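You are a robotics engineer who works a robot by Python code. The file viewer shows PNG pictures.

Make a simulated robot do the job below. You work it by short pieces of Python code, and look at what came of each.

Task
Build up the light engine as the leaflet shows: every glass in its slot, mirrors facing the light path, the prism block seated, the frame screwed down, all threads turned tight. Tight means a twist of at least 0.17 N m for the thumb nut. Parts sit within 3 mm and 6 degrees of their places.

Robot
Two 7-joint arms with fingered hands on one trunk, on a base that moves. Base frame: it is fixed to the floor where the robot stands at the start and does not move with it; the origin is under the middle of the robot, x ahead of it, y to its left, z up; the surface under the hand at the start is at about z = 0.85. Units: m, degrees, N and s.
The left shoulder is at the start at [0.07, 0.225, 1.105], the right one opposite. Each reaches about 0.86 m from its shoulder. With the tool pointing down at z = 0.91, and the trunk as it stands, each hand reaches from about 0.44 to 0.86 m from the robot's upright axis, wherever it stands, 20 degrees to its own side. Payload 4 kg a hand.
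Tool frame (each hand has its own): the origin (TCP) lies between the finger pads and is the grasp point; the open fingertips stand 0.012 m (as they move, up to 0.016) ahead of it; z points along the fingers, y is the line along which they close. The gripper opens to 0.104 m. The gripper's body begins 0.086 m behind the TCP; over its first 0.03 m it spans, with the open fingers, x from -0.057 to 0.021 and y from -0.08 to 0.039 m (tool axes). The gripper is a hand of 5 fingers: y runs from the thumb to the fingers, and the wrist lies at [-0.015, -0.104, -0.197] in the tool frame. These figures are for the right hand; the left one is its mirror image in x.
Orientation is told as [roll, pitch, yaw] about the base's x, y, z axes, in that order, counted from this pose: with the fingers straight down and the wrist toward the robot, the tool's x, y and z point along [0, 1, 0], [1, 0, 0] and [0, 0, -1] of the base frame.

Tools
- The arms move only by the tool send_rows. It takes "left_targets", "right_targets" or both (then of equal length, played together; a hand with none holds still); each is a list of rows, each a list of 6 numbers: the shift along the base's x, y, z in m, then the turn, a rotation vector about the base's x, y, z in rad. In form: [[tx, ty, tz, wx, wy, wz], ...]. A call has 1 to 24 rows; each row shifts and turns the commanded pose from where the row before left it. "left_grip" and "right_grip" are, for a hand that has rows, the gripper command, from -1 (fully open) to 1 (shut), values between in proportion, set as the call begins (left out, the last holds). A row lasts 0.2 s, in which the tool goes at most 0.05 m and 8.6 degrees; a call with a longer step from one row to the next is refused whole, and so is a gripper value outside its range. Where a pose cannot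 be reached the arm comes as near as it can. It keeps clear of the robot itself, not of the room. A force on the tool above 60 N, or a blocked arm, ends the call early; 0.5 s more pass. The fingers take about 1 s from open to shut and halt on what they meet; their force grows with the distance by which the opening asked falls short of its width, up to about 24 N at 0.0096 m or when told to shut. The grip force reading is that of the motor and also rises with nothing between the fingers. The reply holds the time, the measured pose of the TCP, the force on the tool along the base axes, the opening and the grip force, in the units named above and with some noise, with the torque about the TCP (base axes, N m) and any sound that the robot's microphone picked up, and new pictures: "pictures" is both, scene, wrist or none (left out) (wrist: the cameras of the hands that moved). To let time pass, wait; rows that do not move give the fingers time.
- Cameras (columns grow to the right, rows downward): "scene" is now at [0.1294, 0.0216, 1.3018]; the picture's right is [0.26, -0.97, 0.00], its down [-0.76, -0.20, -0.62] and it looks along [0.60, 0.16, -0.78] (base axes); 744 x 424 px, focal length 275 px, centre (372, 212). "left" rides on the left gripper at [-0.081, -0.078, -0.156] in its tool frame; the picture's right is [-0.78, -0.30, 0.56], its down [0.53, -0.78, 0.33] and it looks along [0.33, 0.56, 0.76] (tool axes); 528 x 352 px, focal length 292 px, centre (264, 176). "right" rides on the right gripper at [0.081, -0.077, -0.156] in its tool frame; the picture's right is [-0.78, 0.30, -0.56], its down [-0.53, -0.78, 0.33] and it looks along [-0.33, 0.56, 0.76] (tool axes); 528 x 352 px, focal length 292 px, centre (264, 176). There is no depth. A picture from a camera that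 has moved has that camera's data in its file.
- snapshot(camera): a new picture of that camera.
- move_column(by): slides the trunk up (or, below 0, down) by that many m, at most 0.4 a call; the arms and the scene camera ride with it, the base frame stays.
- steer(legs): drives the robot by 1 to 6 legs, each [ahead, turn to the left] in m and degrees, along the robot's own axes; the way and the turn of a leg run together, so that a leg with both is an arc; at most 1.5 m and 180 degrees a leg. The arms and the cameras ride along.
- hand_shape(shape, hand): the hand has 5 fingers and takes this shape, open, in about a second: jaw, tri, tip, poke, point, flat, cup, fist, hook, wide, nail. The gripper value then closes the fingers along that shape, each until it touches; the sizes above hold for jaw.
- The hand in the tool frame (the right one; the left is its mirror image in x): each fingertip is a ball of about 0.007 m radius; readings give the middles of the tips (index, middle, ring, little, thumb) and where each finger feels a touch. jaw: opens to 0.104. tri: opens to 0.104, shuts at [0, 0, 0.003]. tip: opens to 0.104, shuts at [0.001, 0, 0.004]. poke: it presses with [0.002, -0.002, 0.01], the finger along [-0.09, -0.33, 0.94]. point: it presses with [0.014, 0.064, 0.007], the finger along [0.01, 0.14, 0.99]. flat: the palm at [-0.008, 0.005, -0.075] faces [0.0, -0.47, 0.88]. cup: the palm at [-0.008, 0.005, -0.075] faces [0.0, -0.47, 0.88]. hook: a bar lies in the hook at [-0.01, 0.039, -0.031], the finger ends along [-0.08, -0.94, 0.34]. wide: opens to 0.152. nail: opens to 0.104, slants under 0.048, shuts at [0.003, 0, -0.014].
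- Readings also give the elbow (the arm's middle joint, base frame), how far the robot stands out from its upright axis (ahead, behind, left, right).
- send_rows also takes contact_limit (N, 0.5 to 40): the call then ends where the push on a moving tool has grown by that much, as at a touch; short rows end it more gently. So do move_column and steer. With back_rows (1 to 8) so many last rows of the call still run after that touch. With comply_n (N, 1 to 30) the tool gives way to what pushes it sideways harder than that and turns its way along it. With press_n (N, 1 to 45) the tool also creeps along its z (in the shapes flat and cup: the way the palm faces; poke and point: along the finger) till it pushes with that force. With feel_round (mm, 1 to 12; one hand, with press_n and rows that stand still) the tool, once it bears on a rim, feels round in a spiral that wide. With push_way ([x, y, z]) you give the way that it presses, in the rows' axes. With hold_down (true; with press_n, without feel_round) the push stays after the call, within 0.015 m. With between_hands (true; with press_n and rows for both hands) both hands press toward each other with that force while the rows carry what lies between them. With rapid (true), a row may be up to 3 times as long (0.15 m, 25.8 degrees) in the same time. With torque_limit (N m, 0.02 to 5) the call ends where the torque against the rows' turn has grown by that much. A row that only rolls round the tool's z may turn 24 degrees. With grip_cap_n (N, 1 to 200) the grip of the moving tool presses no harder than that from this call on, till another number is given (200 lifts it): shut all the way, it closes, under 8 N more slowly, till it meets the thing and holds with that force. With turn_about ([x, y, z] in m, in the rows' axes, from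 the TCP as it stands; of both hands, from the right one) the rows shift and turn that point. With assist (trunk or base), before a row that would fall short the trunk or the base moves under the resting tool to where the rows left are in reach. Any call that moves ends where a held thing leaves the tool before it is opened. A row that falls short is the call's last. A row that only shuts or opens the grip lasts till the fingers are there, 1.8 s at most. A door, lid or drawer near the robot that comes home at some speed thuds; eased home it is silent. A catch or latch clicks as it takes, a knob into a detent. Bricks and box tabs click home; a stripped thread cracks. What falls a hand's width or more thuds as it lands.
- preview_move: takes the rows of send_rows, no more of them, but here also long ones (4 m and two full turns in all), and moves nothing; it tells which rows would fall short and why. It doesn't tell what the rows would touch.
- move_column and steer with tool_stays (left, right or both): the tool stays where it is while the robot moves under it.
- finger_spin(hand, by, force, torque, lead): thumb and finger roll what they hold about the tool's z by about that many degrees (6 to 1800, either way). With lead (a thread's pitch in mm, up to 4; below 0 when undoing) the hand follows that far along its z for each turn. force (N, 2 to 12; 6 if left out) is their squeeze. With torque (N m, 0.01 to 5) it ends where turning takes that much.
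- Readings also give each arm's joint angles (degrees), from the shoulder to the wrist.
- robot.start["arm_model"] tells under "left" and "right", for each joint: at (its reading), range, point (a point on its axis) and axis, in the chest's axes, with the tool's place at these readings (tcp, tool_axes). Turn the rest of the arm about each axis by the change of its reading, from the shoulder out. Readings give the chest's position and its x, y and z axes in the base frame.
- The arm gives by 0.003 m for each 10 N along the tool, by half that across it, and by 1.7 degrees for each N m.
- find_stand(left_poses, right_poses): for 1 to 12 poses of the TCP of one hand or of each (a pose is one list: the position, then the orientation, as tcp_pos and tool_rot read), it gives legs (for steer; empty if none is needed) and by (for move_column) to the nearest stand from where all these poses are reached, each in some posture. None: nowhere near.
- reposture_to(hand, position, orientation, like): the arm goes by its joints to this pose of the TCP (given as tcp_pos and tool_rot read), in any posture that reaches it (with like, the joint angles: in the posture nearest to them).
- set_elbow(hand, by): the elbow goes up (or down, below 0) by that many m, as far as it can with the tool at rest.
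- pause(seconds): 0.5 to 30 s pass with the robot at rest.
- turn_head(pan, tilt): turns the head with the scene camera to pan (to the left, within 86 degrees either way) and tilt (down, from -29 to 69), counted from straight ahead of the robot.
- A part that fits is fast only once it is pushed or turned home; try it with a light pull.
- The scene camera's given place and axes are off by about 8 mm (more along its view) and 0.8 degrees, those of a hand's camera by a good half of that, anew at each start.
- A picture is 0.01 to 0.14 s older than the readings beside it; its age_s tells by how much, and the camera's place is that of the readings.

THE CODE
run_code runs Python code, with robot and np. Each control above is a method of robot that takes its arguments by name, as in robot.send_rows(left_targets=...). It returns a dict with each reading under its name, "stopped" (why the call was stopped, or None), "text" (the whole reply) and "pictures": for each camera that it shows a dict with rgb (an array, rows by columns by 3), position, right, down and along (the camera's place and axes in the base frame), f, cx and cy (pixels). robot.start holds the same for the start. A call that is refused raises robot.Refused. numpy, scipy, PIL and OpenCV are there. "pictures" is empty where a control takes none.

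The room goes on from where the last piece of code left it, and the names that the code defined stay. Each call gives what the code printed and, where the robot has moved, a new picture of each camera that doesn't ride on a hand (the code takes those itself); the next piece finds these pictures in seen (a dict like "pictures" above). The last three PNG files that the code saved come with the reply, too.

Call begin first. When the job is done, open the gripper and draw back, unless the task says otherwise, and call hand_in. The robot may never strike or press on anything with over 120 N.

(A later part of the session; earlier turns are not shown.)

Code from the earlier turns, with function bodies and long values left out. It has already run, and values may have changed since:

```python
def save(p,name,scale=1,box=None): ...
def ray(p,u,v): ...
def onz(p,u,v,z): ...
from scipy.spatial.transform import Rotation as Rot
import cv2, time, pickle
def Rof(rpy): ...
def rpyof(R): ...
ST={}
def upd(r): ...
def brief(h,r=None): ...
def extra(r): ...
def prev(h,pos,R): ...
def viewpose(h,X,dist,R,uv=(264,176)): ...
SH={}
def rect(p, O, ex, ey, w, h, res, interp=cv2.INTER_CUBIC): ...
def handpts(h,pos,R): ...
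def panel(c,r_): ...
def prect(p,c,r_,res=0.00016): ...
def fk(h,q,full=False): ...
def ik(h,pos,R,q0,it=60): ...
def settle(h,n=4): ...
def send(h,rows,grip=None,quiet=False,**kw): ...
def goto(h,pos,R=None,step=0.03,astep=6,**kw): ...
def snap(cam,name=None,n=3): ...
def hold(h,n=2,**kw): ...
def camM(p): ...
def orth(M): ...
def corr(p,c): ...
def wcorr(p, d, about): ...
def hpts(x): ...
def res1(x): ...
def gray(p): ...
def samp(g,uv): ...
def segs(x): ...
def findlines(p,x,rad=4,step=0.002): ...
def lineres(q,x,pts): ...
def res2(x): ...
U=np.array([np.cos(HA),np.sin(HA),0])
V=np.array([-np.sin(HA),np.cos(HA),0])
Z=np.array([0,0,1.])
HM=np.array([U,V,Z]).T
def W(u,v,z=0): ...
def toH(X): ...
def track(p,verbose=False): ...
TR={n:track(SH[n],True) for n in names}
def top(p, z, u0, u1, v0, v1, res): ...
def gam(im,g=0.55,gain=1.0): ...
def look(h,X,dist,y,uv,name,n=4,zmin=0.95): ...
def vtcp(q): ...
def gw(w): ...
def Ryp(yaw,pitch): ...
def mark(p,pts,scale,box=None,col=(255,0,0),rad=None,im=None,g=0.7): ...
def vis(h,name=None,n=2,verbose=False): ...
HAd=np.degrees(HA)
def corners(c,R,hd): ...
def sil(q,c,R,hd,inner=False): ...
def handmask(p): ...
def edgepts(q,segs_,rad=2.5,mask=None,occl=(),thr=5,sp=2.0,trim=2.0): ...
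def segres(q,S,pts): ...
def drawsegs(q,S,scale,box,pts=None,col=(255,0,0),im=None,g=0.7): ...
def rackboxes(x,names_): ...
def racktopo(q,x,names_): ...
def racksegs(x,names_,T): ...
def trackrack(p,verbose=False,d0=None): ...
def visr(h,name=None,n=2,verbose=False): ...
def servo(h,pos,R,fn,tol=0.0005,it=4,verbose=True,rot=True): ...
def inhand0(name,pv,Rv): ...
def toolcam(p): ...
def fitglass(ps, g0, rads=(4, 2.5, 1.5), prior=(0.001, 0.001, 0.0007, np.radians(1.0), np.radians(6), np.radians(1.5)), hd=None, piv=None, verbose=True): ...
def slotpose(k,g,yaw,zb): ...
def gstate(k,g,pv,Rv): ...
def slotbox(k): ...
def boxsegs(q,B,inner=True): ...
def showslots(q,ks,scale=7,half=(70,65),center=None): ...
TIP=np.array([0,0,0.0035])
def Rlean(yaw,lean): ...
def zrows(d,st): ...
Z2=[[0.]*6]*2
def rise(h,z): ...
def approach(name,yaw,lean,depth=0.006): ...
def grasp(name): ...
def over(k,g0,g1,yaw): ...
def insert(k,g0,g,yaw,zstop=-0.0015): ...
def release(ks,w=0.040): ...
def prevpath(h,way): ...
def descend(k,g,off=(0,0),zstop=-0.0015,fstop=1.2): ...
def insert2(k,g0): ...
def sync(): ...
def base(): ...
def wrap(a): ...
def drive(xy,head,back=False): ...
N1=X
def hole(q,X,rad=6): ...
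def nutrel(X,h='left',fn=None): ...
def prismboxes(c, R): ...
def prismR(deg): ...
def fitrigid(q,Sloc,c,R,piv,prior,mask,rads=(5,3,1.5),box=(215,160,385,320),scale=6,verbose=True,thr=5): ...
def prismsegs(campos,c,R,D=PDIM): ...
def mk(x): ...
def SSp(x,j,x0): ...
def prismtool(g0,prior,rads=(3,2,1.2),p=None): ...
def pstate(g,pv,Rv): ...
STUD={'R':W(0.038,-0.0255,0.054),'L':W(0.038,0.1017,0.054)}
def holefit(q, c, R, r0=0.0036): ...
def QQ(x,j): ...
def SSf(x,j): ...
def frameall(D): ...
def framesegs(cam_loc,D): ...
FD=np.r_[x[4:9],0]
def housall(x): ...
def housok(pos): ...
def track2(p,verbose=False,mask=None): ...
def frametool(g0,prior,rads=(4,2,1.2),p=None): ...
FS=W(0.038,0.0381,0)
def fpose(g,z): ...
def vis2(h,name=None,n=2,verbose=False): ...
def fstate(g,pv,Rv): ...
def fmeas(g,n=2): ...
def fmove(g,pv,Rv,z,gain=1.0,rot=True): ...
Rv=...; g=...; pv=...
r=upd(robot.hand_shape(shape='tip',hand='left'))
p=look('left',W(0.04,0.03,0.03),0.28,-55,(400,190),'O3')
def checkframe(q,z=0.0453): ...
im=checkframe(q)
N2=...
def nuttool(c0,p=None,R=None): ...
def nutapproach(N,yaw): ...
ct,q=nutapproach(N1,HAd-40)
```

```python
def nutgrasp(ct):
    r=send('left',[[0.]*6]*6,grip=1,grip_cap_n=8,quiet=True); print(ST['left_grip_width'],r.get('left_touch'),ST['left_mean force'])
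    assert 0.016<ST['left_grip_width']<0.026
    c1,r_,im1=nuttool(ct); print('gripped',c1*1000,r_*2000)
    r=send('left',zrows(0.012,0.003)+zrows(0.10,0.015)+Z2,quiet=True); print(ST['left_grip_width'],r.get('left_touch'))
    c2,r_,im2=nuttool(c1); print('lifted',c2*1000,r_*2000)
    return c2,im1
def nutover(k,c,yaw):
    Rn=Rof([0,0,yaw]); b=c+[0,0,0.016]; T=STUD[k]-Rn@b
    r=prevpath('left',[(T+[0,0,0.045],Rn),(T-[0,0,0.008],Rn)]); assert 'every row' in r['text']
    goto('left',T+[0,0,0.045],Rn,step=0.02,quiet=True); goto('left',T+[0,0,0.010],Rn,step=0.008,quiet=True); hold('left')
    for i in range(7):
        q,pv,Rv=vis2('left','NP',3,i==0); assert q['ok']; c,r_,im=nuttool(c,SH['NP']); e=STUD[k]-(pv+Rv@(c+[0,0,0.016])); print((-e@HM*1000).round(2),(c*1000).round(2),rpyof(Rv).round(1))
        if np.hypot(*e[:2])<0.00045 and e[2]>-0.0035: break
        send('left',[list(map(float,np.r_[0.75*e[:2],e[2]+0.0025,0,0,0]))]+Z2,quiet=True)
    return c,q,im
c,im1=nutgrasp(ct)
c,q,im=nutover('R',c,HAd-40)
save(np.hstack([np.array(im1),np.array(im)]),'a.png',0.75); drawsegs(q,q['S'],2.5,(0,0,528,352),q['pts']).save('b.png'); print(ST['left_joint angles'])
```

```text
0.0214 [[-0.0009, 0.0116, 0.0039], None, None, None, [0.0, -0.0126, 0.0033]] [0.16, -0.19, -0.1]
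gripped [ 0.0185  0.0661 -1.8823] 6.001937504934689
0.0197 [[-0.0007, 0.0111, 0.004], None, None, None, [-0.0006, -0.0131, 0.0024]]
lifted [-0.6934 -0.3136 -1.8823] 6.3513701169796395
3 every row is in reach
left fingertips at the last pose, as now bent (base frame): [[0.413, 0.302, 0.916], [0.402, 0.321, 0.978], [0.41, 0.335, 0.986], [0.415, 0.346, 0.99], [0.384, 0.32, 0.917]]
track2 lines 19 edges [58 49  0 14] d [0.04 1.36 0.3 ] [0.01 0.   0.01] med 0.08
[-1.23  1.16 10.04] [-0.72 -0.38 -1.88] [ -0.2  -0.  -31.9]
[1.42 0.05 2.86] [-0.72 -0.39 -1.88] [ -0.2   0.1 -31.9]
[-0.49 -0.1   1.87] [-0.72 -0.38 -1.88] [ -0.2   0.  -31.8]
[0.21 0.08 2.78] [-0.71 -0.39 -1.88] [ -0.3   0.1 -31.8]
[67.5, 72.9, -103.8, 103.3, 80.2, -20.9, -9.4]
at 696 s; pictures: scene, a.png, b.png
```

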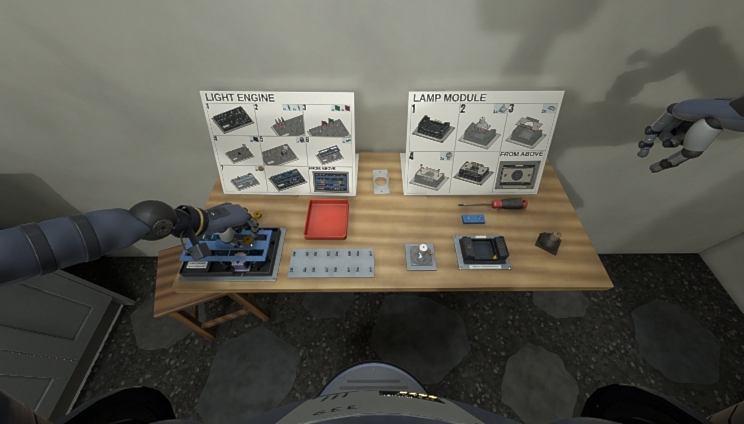

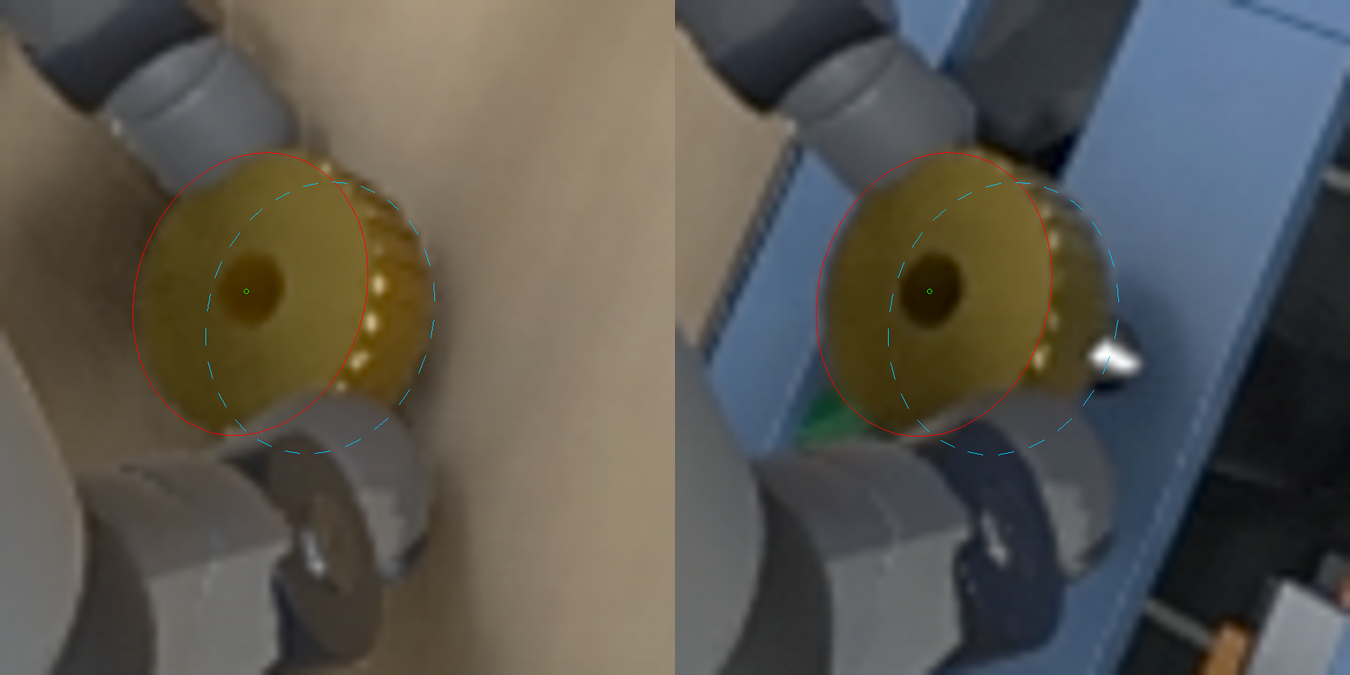

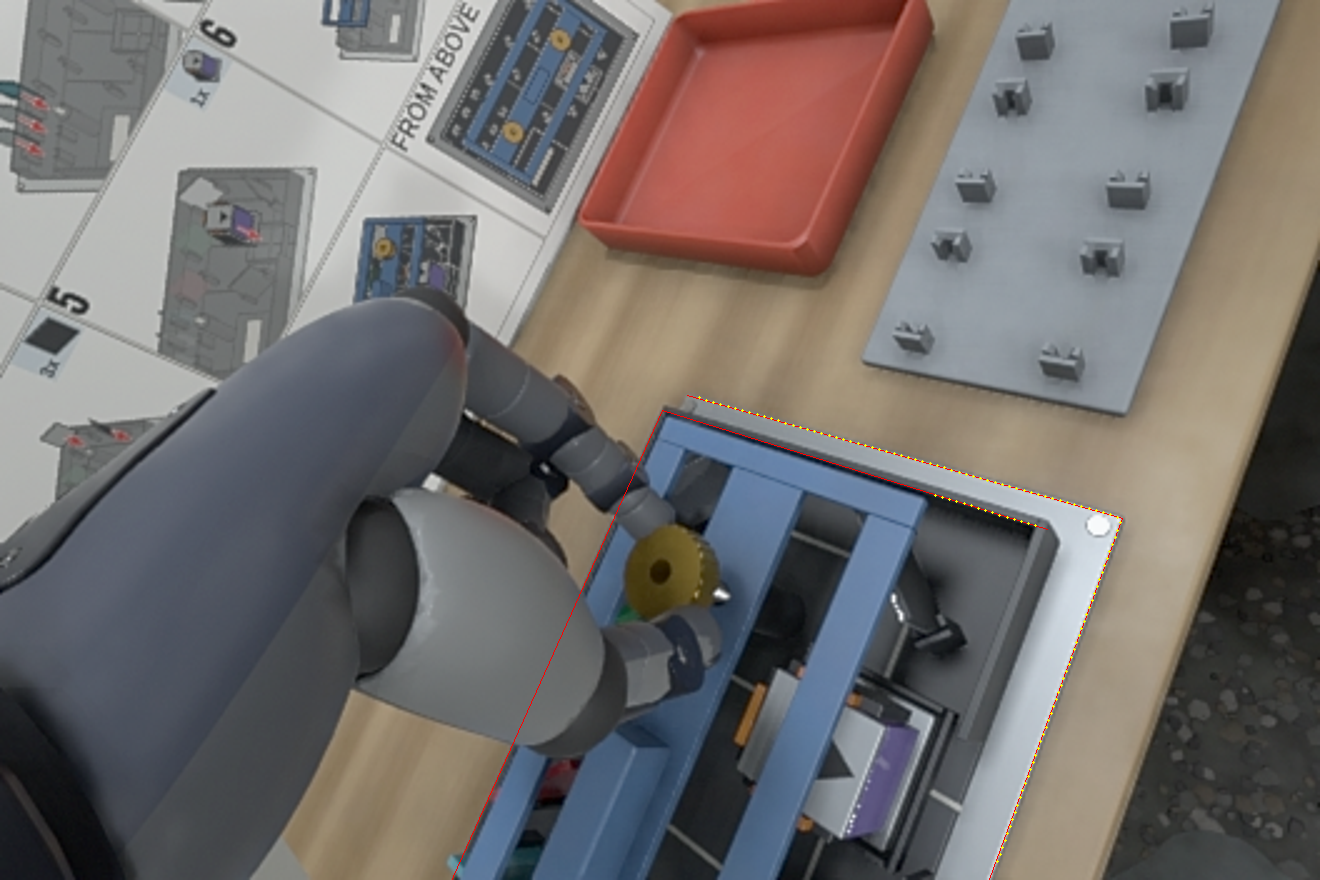

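```python
import inspect
q,pv,Rv=vis2('left','NP',3,True); c,r_,im=nuttool(c,SH['NP']); e=STUD['R']-(pv+Rv@(c+[0,0,0.016])); print((-e@HM*1000).round(2),(c*1000).round(2),rpyof(Rv).round(1), toH(pv))
im.save('a.png')
from PIL import Image
Image.fromarray(SH['NP']['rgb'].astype(np.uint8)).resize((1056,704),Image.LANCZOS).save('b.png')
```

```text
track2 lines 11 edges [59 49  0 15] d [0.51 0.08 0.31] [ 0.   -0.   -0.05] med 0.09
[0.22 0.09 2.77] [-0.71 -0.39 -1.88] [ -0.3   0.1 -31.8] [ 0.039  -0.0251  0.0709]
at 696 s; pictures: a.png, b.png
```

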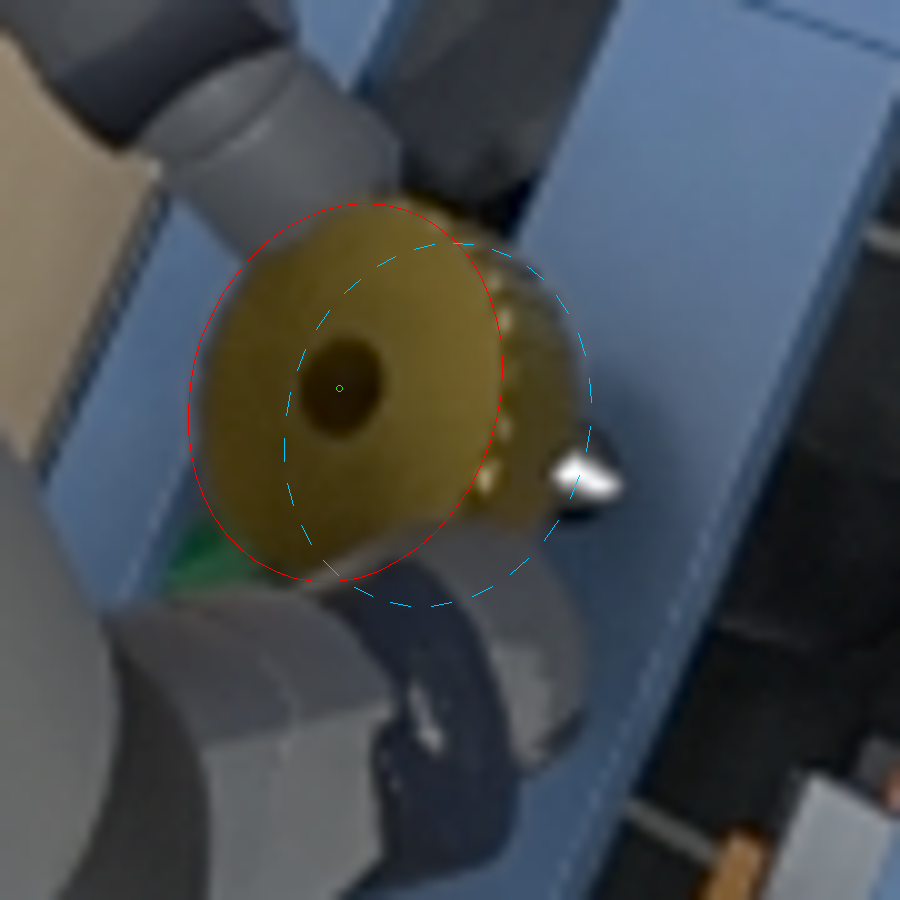

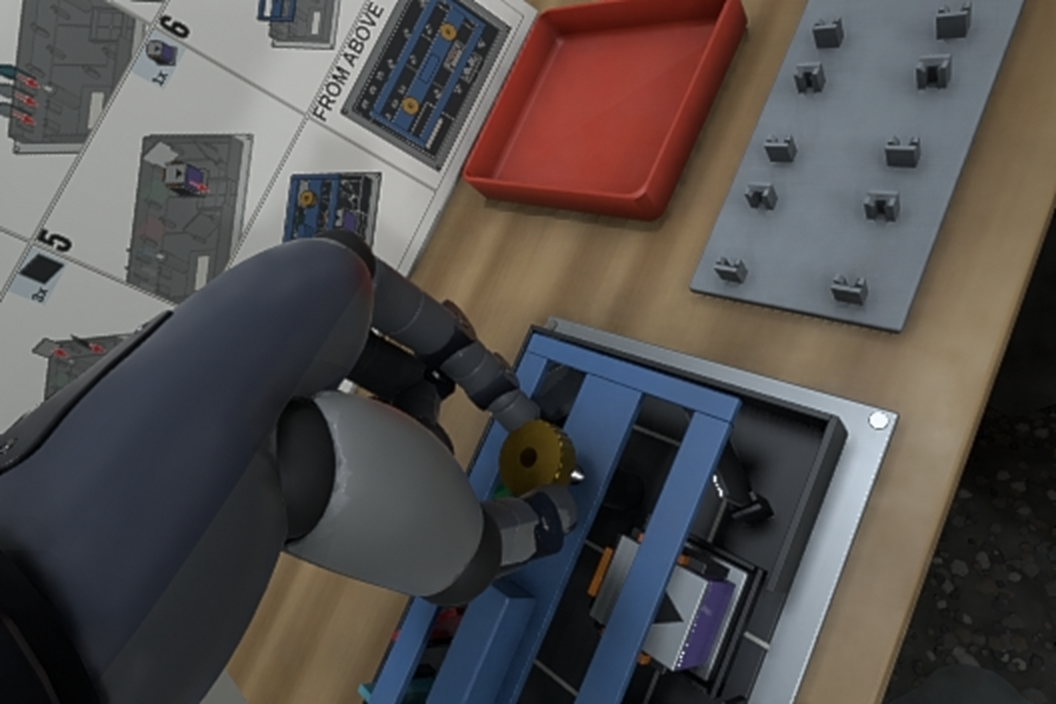

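```python
def nutstep(k,c,dz,corr=0.0):
    q,pv,Rv=vis2('left','NP',2); c,r_,im=nuttool(c,SH['NP']); e=STUD[k]-(pv+Rv@(c+[0,0,0.016]))
    r=send('left',[list(map(float,np.r_[corr*e[:2],dz,0,0,0]))]+Z2+Z2[:1],quiet=True,contact_limit=5)
    q,pv,Rv=vis2('left','NP',2); c,r_,im=nuttool(c,SH['NP']); e=STUD[k]-(pv+Rv@(c+[0,0,0.016]))
    print((-e@HM*1000).round(2),(c*1000).round(2),'F',ST['left_mean force'],ST['left_grip_width'],r['stopped'])
    return c,im,np.array(ST['left_mean force'])
for i in range(8):
    c,im,F=nutstep('R',c,-0.001,0.5 if i<2 else 0)
    if np.linalg.norm(F)>1.5: break
im.save('a.png')
```

```text
[-0.78 -0.17  1.53] [-0.72 -0.38 -1.88] F [0.38, -0.02, 0.03] 0.0197 None
[ 1.74 -0.43  0.28] [-0.71  1.42 -1.88] F [0.0, 0.16, -0.65] 0.0224 None
[ 1.94 -0.91  0.08] [-0.22  1.26 -1.88] F [-0.09, 0.11, -0.06] 0.0221 None
[ 2.11 -1.07 -1.23] [-0.22  1.27 -1.88] F [-0.07, -0.2, -0.23] 0.0221 None
[ 0.78 -0.24 -1.5 ] [ 0.08  0.31 -1.88] F [0.23, 0.07, -0.58] 0.0223 None
[ 0.81 -0.25 -2.92] [ 0.06  0.32 -1.88] F [-0.06, 0.01, -0.5] 0.0223 None
[ 0.82 -0.26 -4.2 ] [ 0.06  0.31 -1.88] F [0.0, 0.36, -0.54] 0.0223 None
[ 0.89  0.2  -5.24] [ 0.05  0.26 -1.88] F [0.07, -0.16, -0.48] 0.0223 None
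at 704 s; pictures: scene, a.png
```

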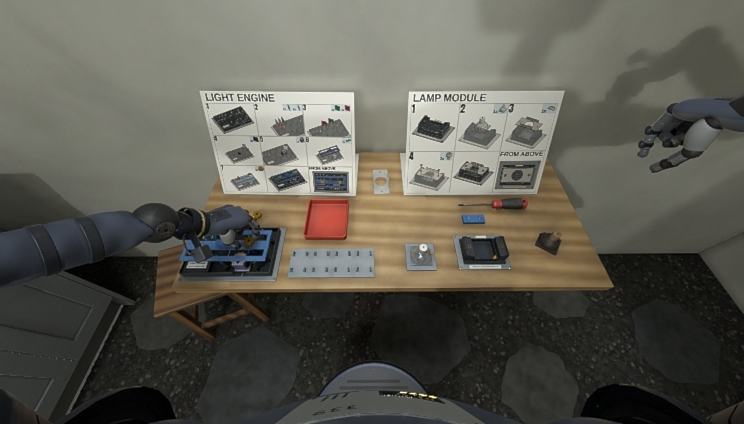

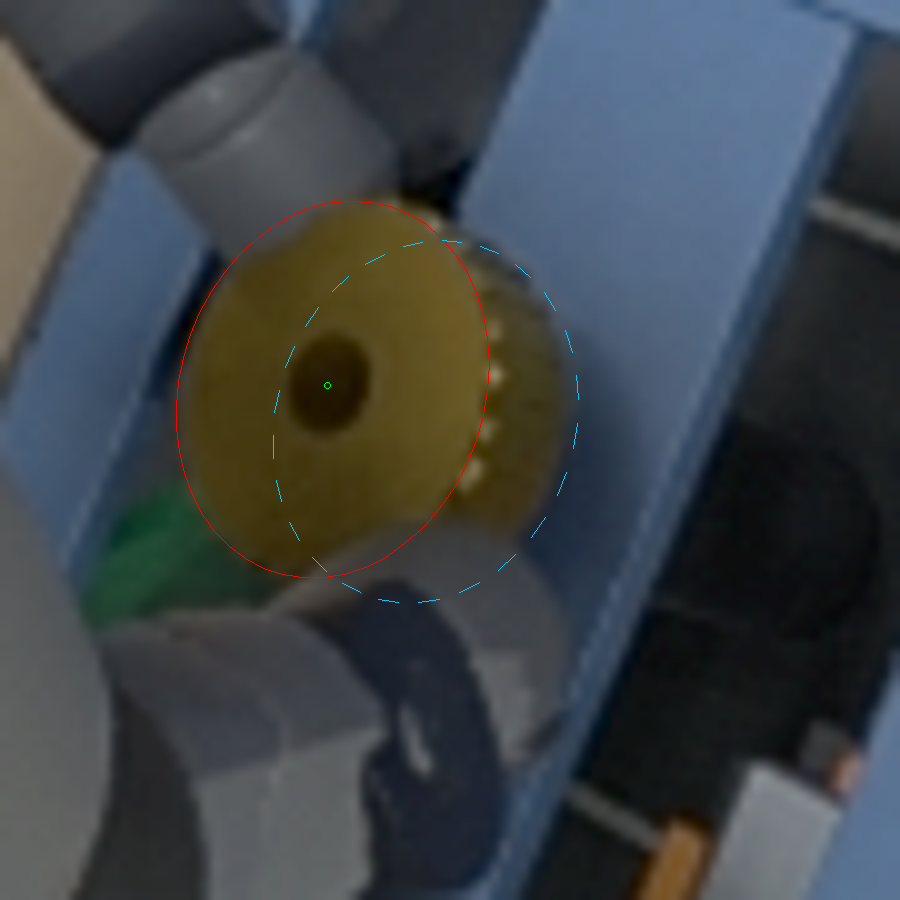

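```python
print({k:v for k,v in ST.items() if k.startswith('left')})
q,pv,Rv=vis2('left','NP',3,True)
# nut top if it is on the stud axis
uv=hole(q,pv+Rv@c); o,d=ray(q,*uv)
S=STUD['R']
A=np.c_[d,-Z]; t=np.linalg.lstsq(A,S-o,rcond=None)[0]; X=o+d*t[0]; print('top on axis',toH(X)*1000,'stud',toH(S)*1000,'tcp',toH(pv)*1000)
Image.fromarray(SH['NP']['rgb'].astype(np.uint8)).crop((180,130,380,330)).resize((900,900),Image.LANCZOS).save('b.png')
```

```text
{'left_tcp_pos': [0.4001, 0.3094, 0.9226], 'left_tool_rot': [-0.2, 0.0, -31.9], 'left_ft_force': [0.4, -0.2, -0.2], 'left_wrist_torque': [0.0, 0.0, -0.04], 'left_grip_width': 0.0223, 'left_finger_force': 7.5, 'left_shape': 'tip', 'left_fingertips': [[-0.0003, 0.0165, 0.0037], [0.0092, -0.0025, -0.0593], [0.0251, -0.004, -0.0662], [0.0367, -0.0051, -0.0694], [-0.0001, -0.0179, 0.0019]], 'left_joint angles': [66.5, 72.3, -103.9, 102.4, 80.1, -19.9, -9.6], 'left_elbow': [0.087, 0.4845, 1.2948], "left joints allow a turn about the tool's z of": [0.0, 0.0], 'left_mean force': [0.07, -0.16, -0.48], 'left_touch': [[-0.0011, 0.0124, 0.0038], None, None, None, [0.0, -0.0118, 0.0022]], 'left hand out of reach, approached as far as the arm can': 'row 12 (row 12: joint 4 at its end (1 is at the shoulder); short by 0.019 m and 0.0 degrees)'}
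track2 lines 15 edges [60 50  0 15] d [0.22 1.14 0.49] [ 0.01 -0.   -0.05] med 0.09
top on axis [ 37.9759 -25.2693  65.9531] stud [ 38.  -25.5  54. ] tcp [ 38.6897 -25.1452  62.8724]
at 704 s; pictures: b.png
```

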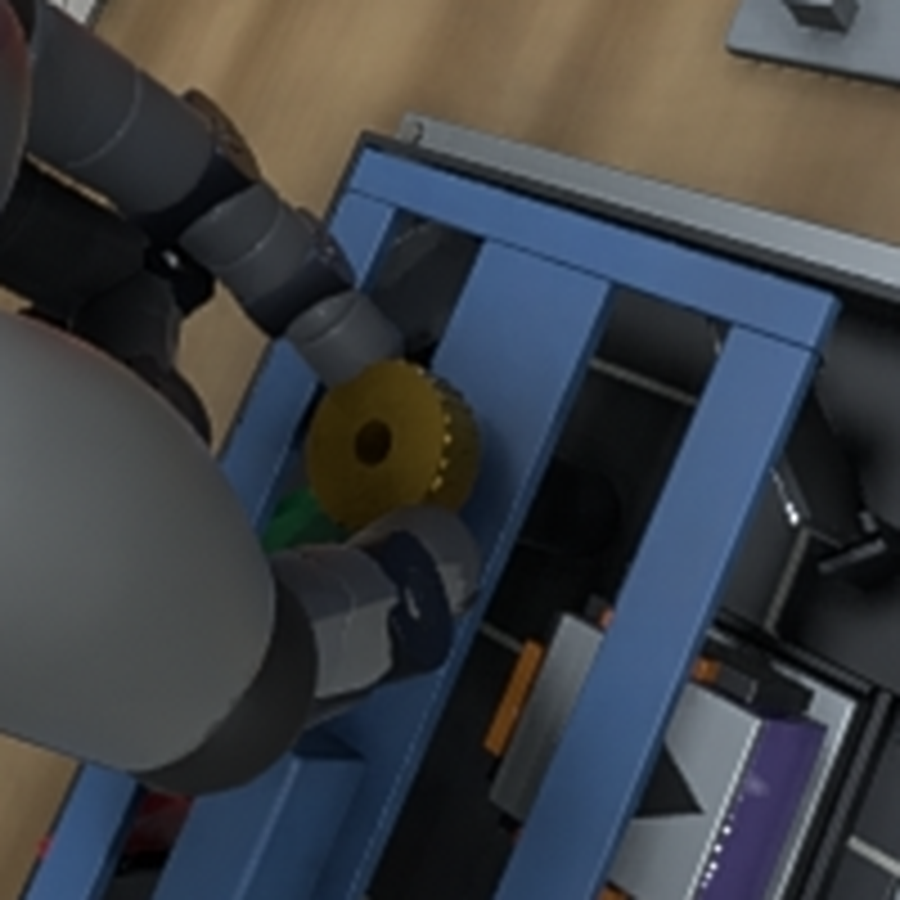

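```python
def nutaxis(k,c,n=2):
    q,pv,Rv=vis2('left','NP',n)
    uv=hole(q,pv+Rv@c); o,d=ray(q,*uv); S=STUD[k]
    t=np.linalg.lstsq(np.c_[d,-Z],S-o,rcond=None)[0]; X=o+d*t[0]
    return X,pv,Rv,q
for i in range(5):
    r=send('left',[[0,0,-0.0008,0,0,0]]+Z2+Z2[:1],quiet=True,contact_limit=5)
    X,pv,Rv,q=nutaxis('R',c); F=np.array(ST['left_mean force'])
    print('top',(toH(X)*1000).round(2),'tcp',(toH(pv)*1000).round(2),F,ST['left_grip_width'],r['stopped']); extra(r)
    if F[2]>1.0 or np.linalg.norm(F)>2.5: break
Image.fromarray(SH['NP']['rgb'].astype(np.uint8)).crop((180,130,380,330)).resize((900,900),Image.LANCZOS).save('b.png')
```

```text
top [ 38.01 -25.56  65.59] tcp [ 38.78 -25.09  62.67] [-0.21 -0.24 -0.22] 0.0222 None
   | left_mean force: [-0.21, -0.24, -0.22]
   | left_touch: [[-0.0008, 0.012, 0.0035], -, -, -, [0.0003, -0.012, 0.0022]]
   | right_mean force: [-0.38, -0.01, 0.13]
   | left joints allow a turn about the tool's z of: [0.0, 0.0]
top [ 38.03 -25.8   62.78] tcp [ 38.53 -25.31  60.96] [-0.97 -0.42 -0.65] 0.0222 None
   | left_mean force: [-0.97, -0.42, -0.65]
   | left_touch: [[-0.0013, 0.0123, 0.0043], -, -, -, [0.0, -0.0119, 0.0023]]
   | right_mean force: [-0.06, 0.02, -0.06]
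   | left joints allow a turn about the tool's z of: [0.0, 0.0]
top [ 38.03 -25.8   62.93] tcp [ 38.57 -25.24  61.03] [-1.12 -1.04 -1.18] 0.0222 None
   | left_mean force: [-1.12, -1.04, -1.18]
   | left_touch: [[-0.0009, 0.0118, 0.0035], -, -, -, [-0.0002, -0.0126, 0.0013]]
   | right_mean force: [0.01, -0.23, -0.2]
   | left joints allow a turn about the tool's z of: [0.0, 0.0]
top [ 38.03 -25.8   62.84] tcp [ 38.32 -25.53  60.34] [-1.41 -0.74  0.95] 0.0222 None
   | left_mean force: [-1.41, -0.74, 0.95]
   | left_touch: [[-0.0017, 0.0117, 0.004], -, -, -, [-0.0003, -0.0124, 0.0019]]
   | right_mean force: [0.12, 0.38, 0.13]
   | left joints allow a turn about the tool's z of: [0.0, 0.0]
top [ 38.03 -25.78  62.82] tcp [ 38.29 -25.52  60.31] [-0.79 -0.85  1.47] 0.0227 None
   | left_mean force: [-0.79, -0.85, 1.47]
   | left_touch: [[-0.0006, 0.0118, 0.0035], -, -, -, [0.0001, -0.0118, 0.0019]]
   | right_mean force: [0.32, 0.0, 0.16]
   | left joints allow a turn about the tool's z of: [0.0, 0.0]
at 709 s; pictures: scene, b.png
```

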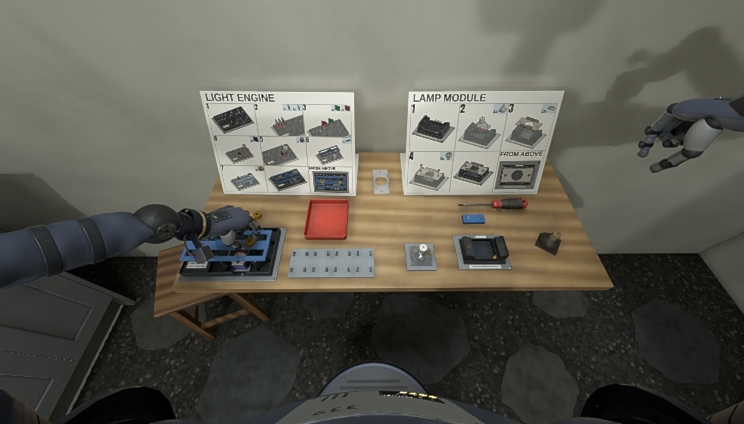

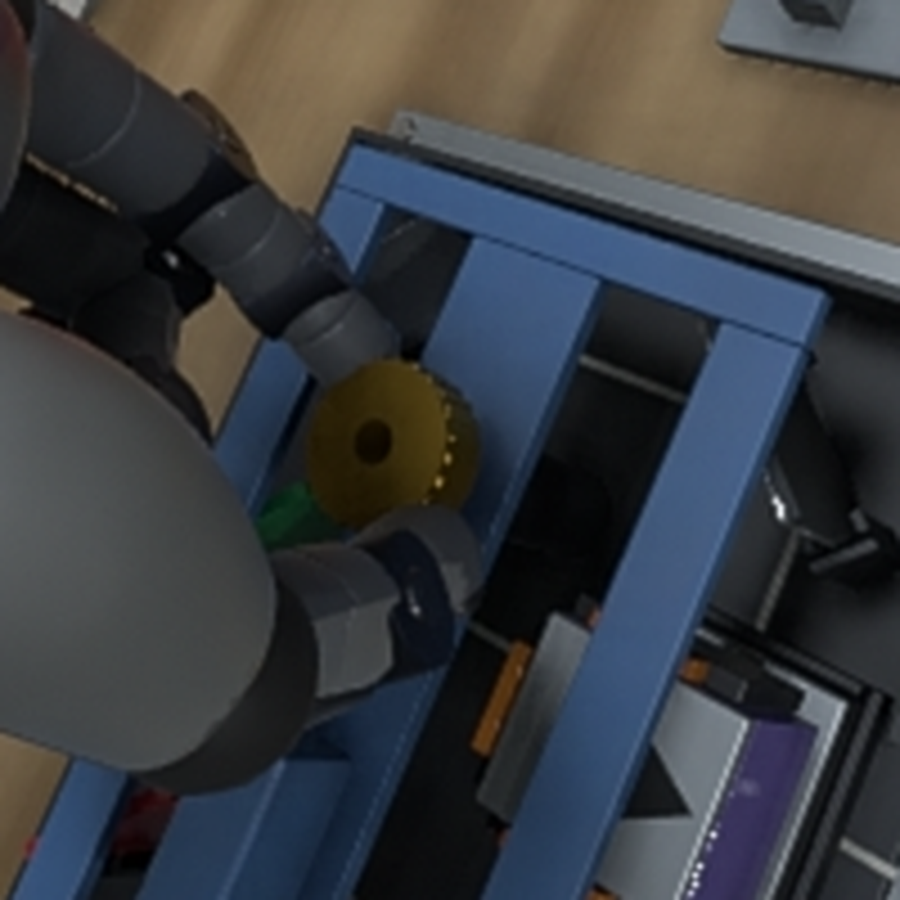

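```python
r=upd(robot.finger_spin(hand='left',by=180,force=6,torque=0.10,lead=1.0)); extra(r); brief('left',r); sync()
X,pv,Rv,q=nutaxis('R',c,3); print('top',(toH(X)*1000).round(2),'tcp',(toH(pv)*1000).round(2),rpyof(Rv))
Image.fromarray(SH['NP']['rgb'].astype(np.uint8)).crop((180,130,380,330)).resize((900,900),Image.LANCZOS).save('b.png')
```

```text
| fingers rolled: 178.0
   | strokes: 6
left t=721.9 p=[0.4002 0.3101 0.9186] rot=[-0.2, 0.0, -31.9] F=[0.9, 0.5, 0.3] T=[-0.01, -0.01, 0.03] w=0.0324 gf=0.0
top [ 38.03 -25.79  62.07] tcp [ 38.74 -24.92  58.82] [ -0.1471   0.0556 -31.8355]
at 722 s; pictures: scene, b.png
```

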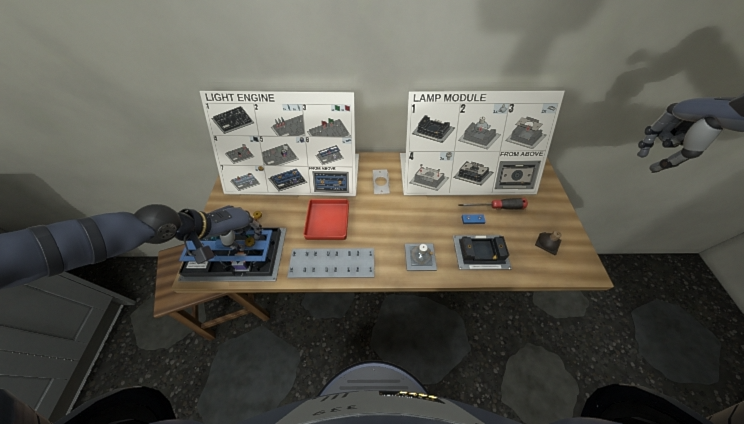

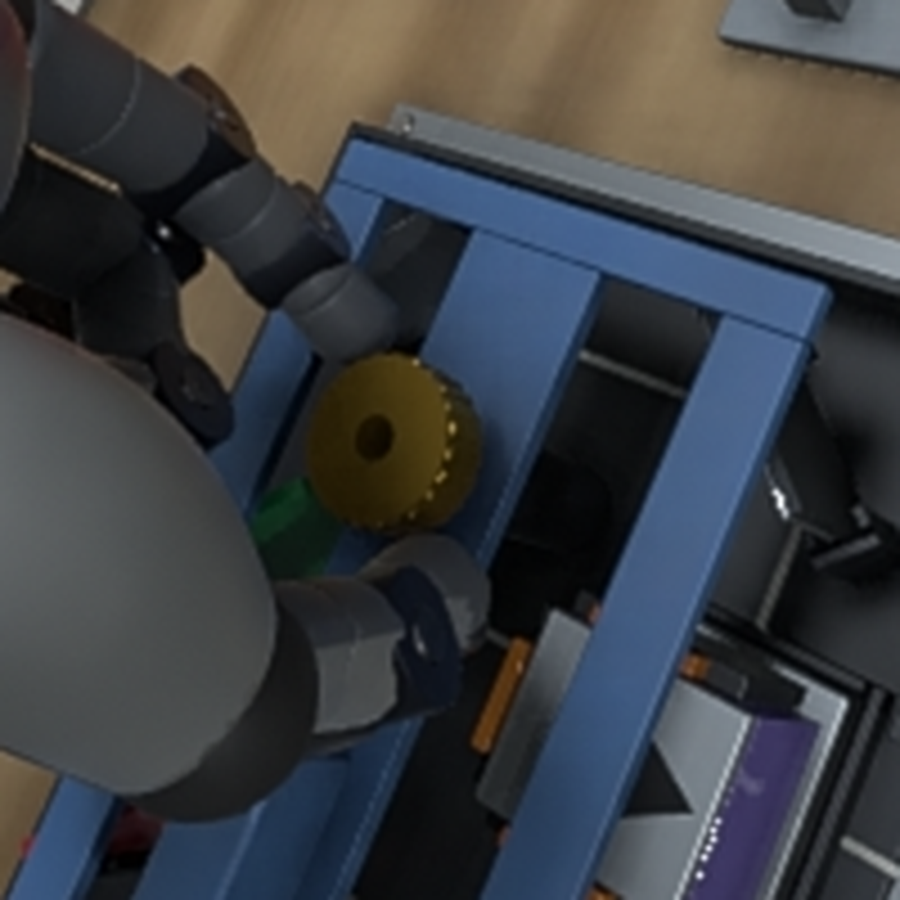

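```python
def nutcentre(k,ztcp):
    q,pv,Rv=vis2('left','NP',3); tgt=STUD[k]+[0,0,ztcp-0.054]-0.0003*V; e=tgt-pv
    send('left',[list(map(float,np.r_[0.8*e[:2],e[2],0,0,0]))]+Z2,quiet=True); q,pv,Rv=vis2('left','NP',3); print('tcp',(toH(pv)*1000).round(2),ST['left_mean force'],ST.get('left_touch'))
nutcentre('R',0.0603)
r=upd(robot.finger_spin(hand='left',by=360,force=6,torque=0.10,lead=1.0)); extra(r); brief('left',r); sync()
X,pv,Rv,q=nutaxis('R',c,3); print('top',(toH(X)*1000).round(2),'tcp',(toH(pv)*1000).round(2),rpyof(Rv))
Image.fromarray(SH['NP']['rgb'].astype(np.uint8)).crop((180,130,380,330)).resize((900,900),Image.LANCZOS).save('b.png')
```

```text
tcp [ 37.88 -26.25  59.74] [0.03, -0.16, -0.12] [[-0.0006, 0.0118, 0.0035], None, None, None, [0.0001, -0.0118, 0.0019]]
   | left_mean force: [-0.28, 0.06, 0.24]
   | right_mean force: [0.31, -0.05, 0.06]
   | fingers rolled: 360.0
   | strokes: 12
left t=749.4 p=[0.3994 0.3094 0.9193] rot=[-0.2, 0.0, -31.9] F=[0.6, -0.1, -0.5] T=[0.01, 0.03, 0.0] w=0.0265 gf=0.0
top [ 38.04 -25.89  60.7 ] tcp [ 38.13 -25.89  59.21] [ -0.1875   0.1259 -31.8796]
at 749 s; pictures: scene, b.png
```

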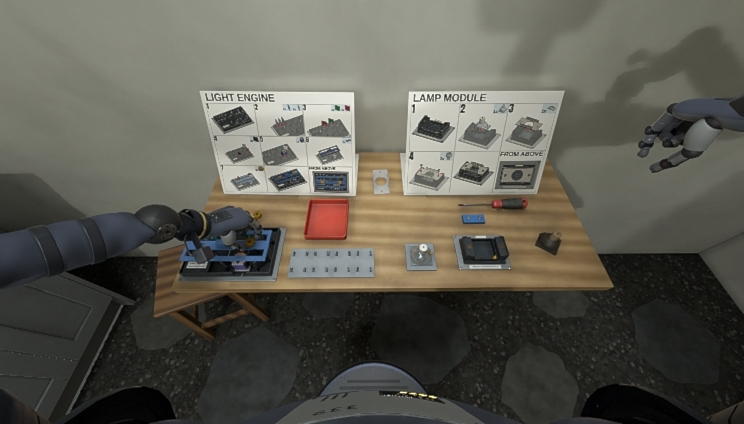

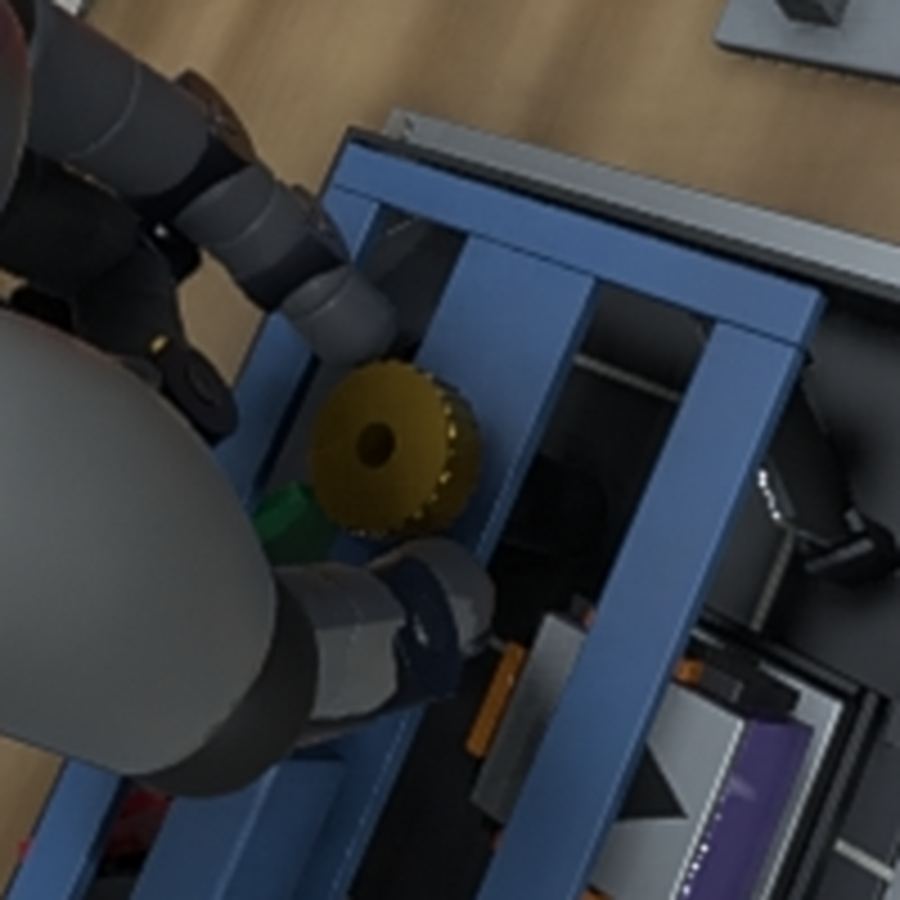

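```python
try:
    print(checkframe(q))
except Exception as e: print('err',e)
Image.fromarray(SH['NP']['rgb'].astype(np.uint8)).crop((230,180,330,280)).resize((900,900),Image.BICUBIC).save('b.png')
```

```text
fit d [-0.41 -0.25 -0.27] [-0.05  0.23 -0.33] n [ 20  14   0   0 105  71] med 0.05
frame centre [37.56 37.91 45.03] [-0.02  0.23 -0.33]
<PIL.Image.Image image mode=RGB size=1032x1328 at 0x7F50BDA1DB30>
at 749 s; pictures: b.png
```

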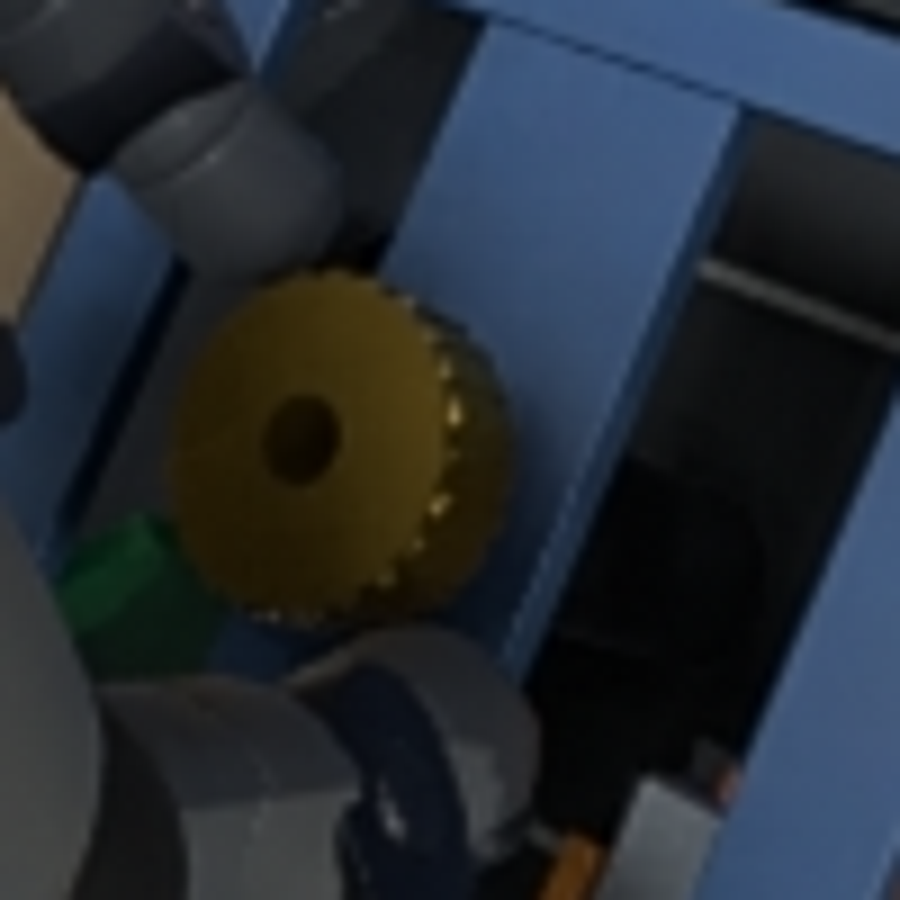

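```python
def spin(k,by,force,torque,lead=1.4):
    r=upd(robot.finger_spin(hand='left',by=by,force=force,torque=torque,lead=lead)); extra(r); brief('left',r); sync()
    X,pv,Rv,q=nutaxis(k,np.array([0,0,-0.002]),3); print('top',(toH(X)*1000).round(2),'tcp',(toH(pv)*1000).round(2),rpyof(Rv).round(1))
    Image.fromarray(SH['NP']['rgb'].astype(np.uint8)).crop((180,130,380,330)).resize((900,900),Image.LANCZOS).save('b.png')
    return q
q=spin('R',360,6,0.10,1.0); _=checkframe(q)
```

```text
| left_mean force: [-0.25, 0.49, -0.01]
   | right_mean force: [0.07, 0.0, 0.06]
   | fingers rolled: 359.0
   | strokes: 11
left t=773.9 p=[0.3995 0.3092 0.9177] rot=[-0.1, 0.0, -31.9] F=[0.0, 0.1, 0.0] T=[0.02, -0.02, 0.0] w=0.0272 gf=0.0
top [ 38.02 -25.68  59.47] tcp [ 38.05 -25.7   57.87] [ -0.2  -0.  -31.9]
fit d [-0.53 -0.12 -0.17] [-0.2   0.17 -0.37] n [ 18  14   0   0 106  71] med 0.05
frame centre [37.46 38.06 45.13] [-0.17  0.2  -0.37]
at 774 s; pictures: scene, b.png
```

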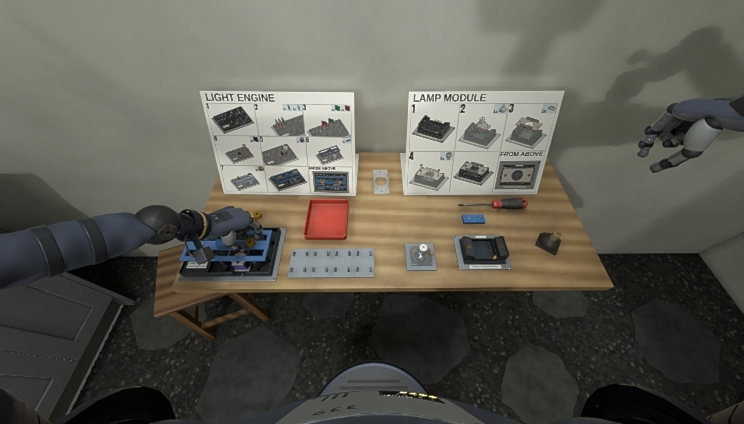

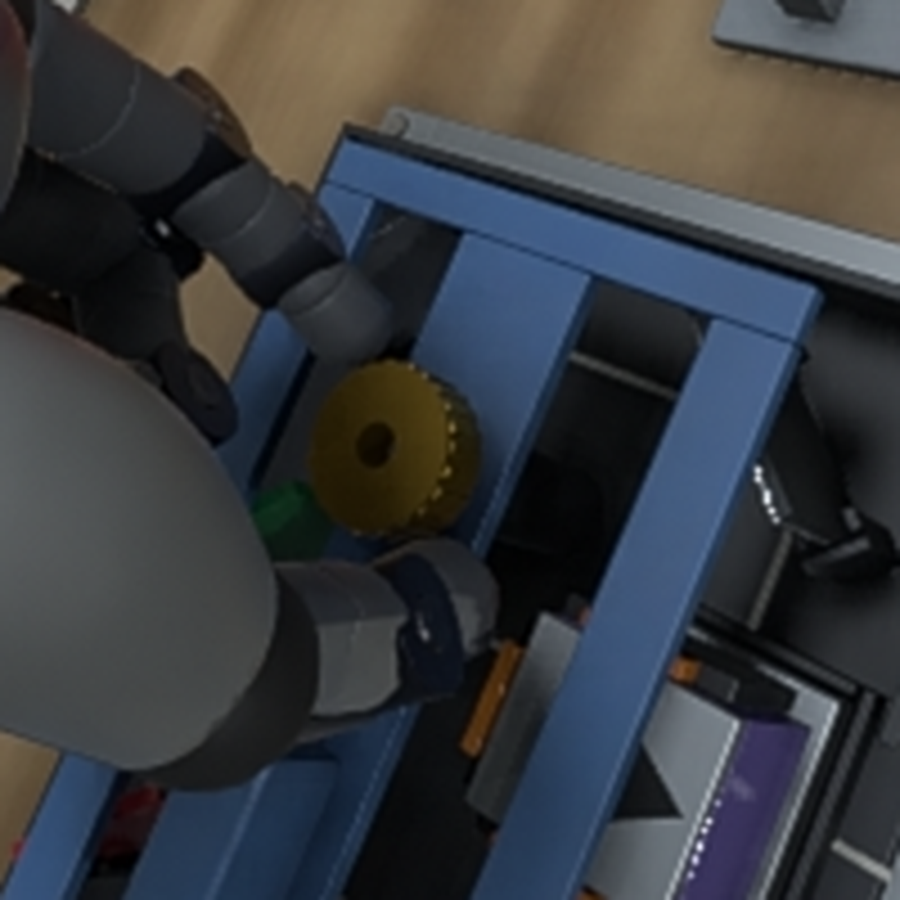

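```python
q=spin('R',360,6,0.10,0.6); _=checkframe(q)
```

```text
| left_mean force: [-0.1, 0.26, -0.06]
   | left_touch: [[-0.001, 0.0118, 0.0046], -, -, -, [-0.0002, -0.013, 0.0034]]
   | right_mean force: [-0.01, 0.0, 0.11]
   | fingers rolled: 197.0
   | strokes: 6
   | stopped: the wrist has no room to roll
left t=794.7 p=[0.3999 0.3091 0.9177] rot=[-0.2, 0.1, -31.8] F=[-0.6, -0.2, -0.8] T=[0.04, -0.02, 0.0] w=0.0198 gf=8.8 STOP:the wrist has no room to roll
top [ 38.02 -25.66  59.01] tcp [ 38.35 -25.88  57.91] [ -0.2  -0.  -31.9]
fit d [-0.38 -0.12 -0.26] [-0.16  0.16 -0.43] n [ 29  12   0   0 105  71] med 0.06
frame centre [37.61 38.03 45.04] [-0.14  0.18 -0.43]
at 795 s; pictures: scene, b.png
```

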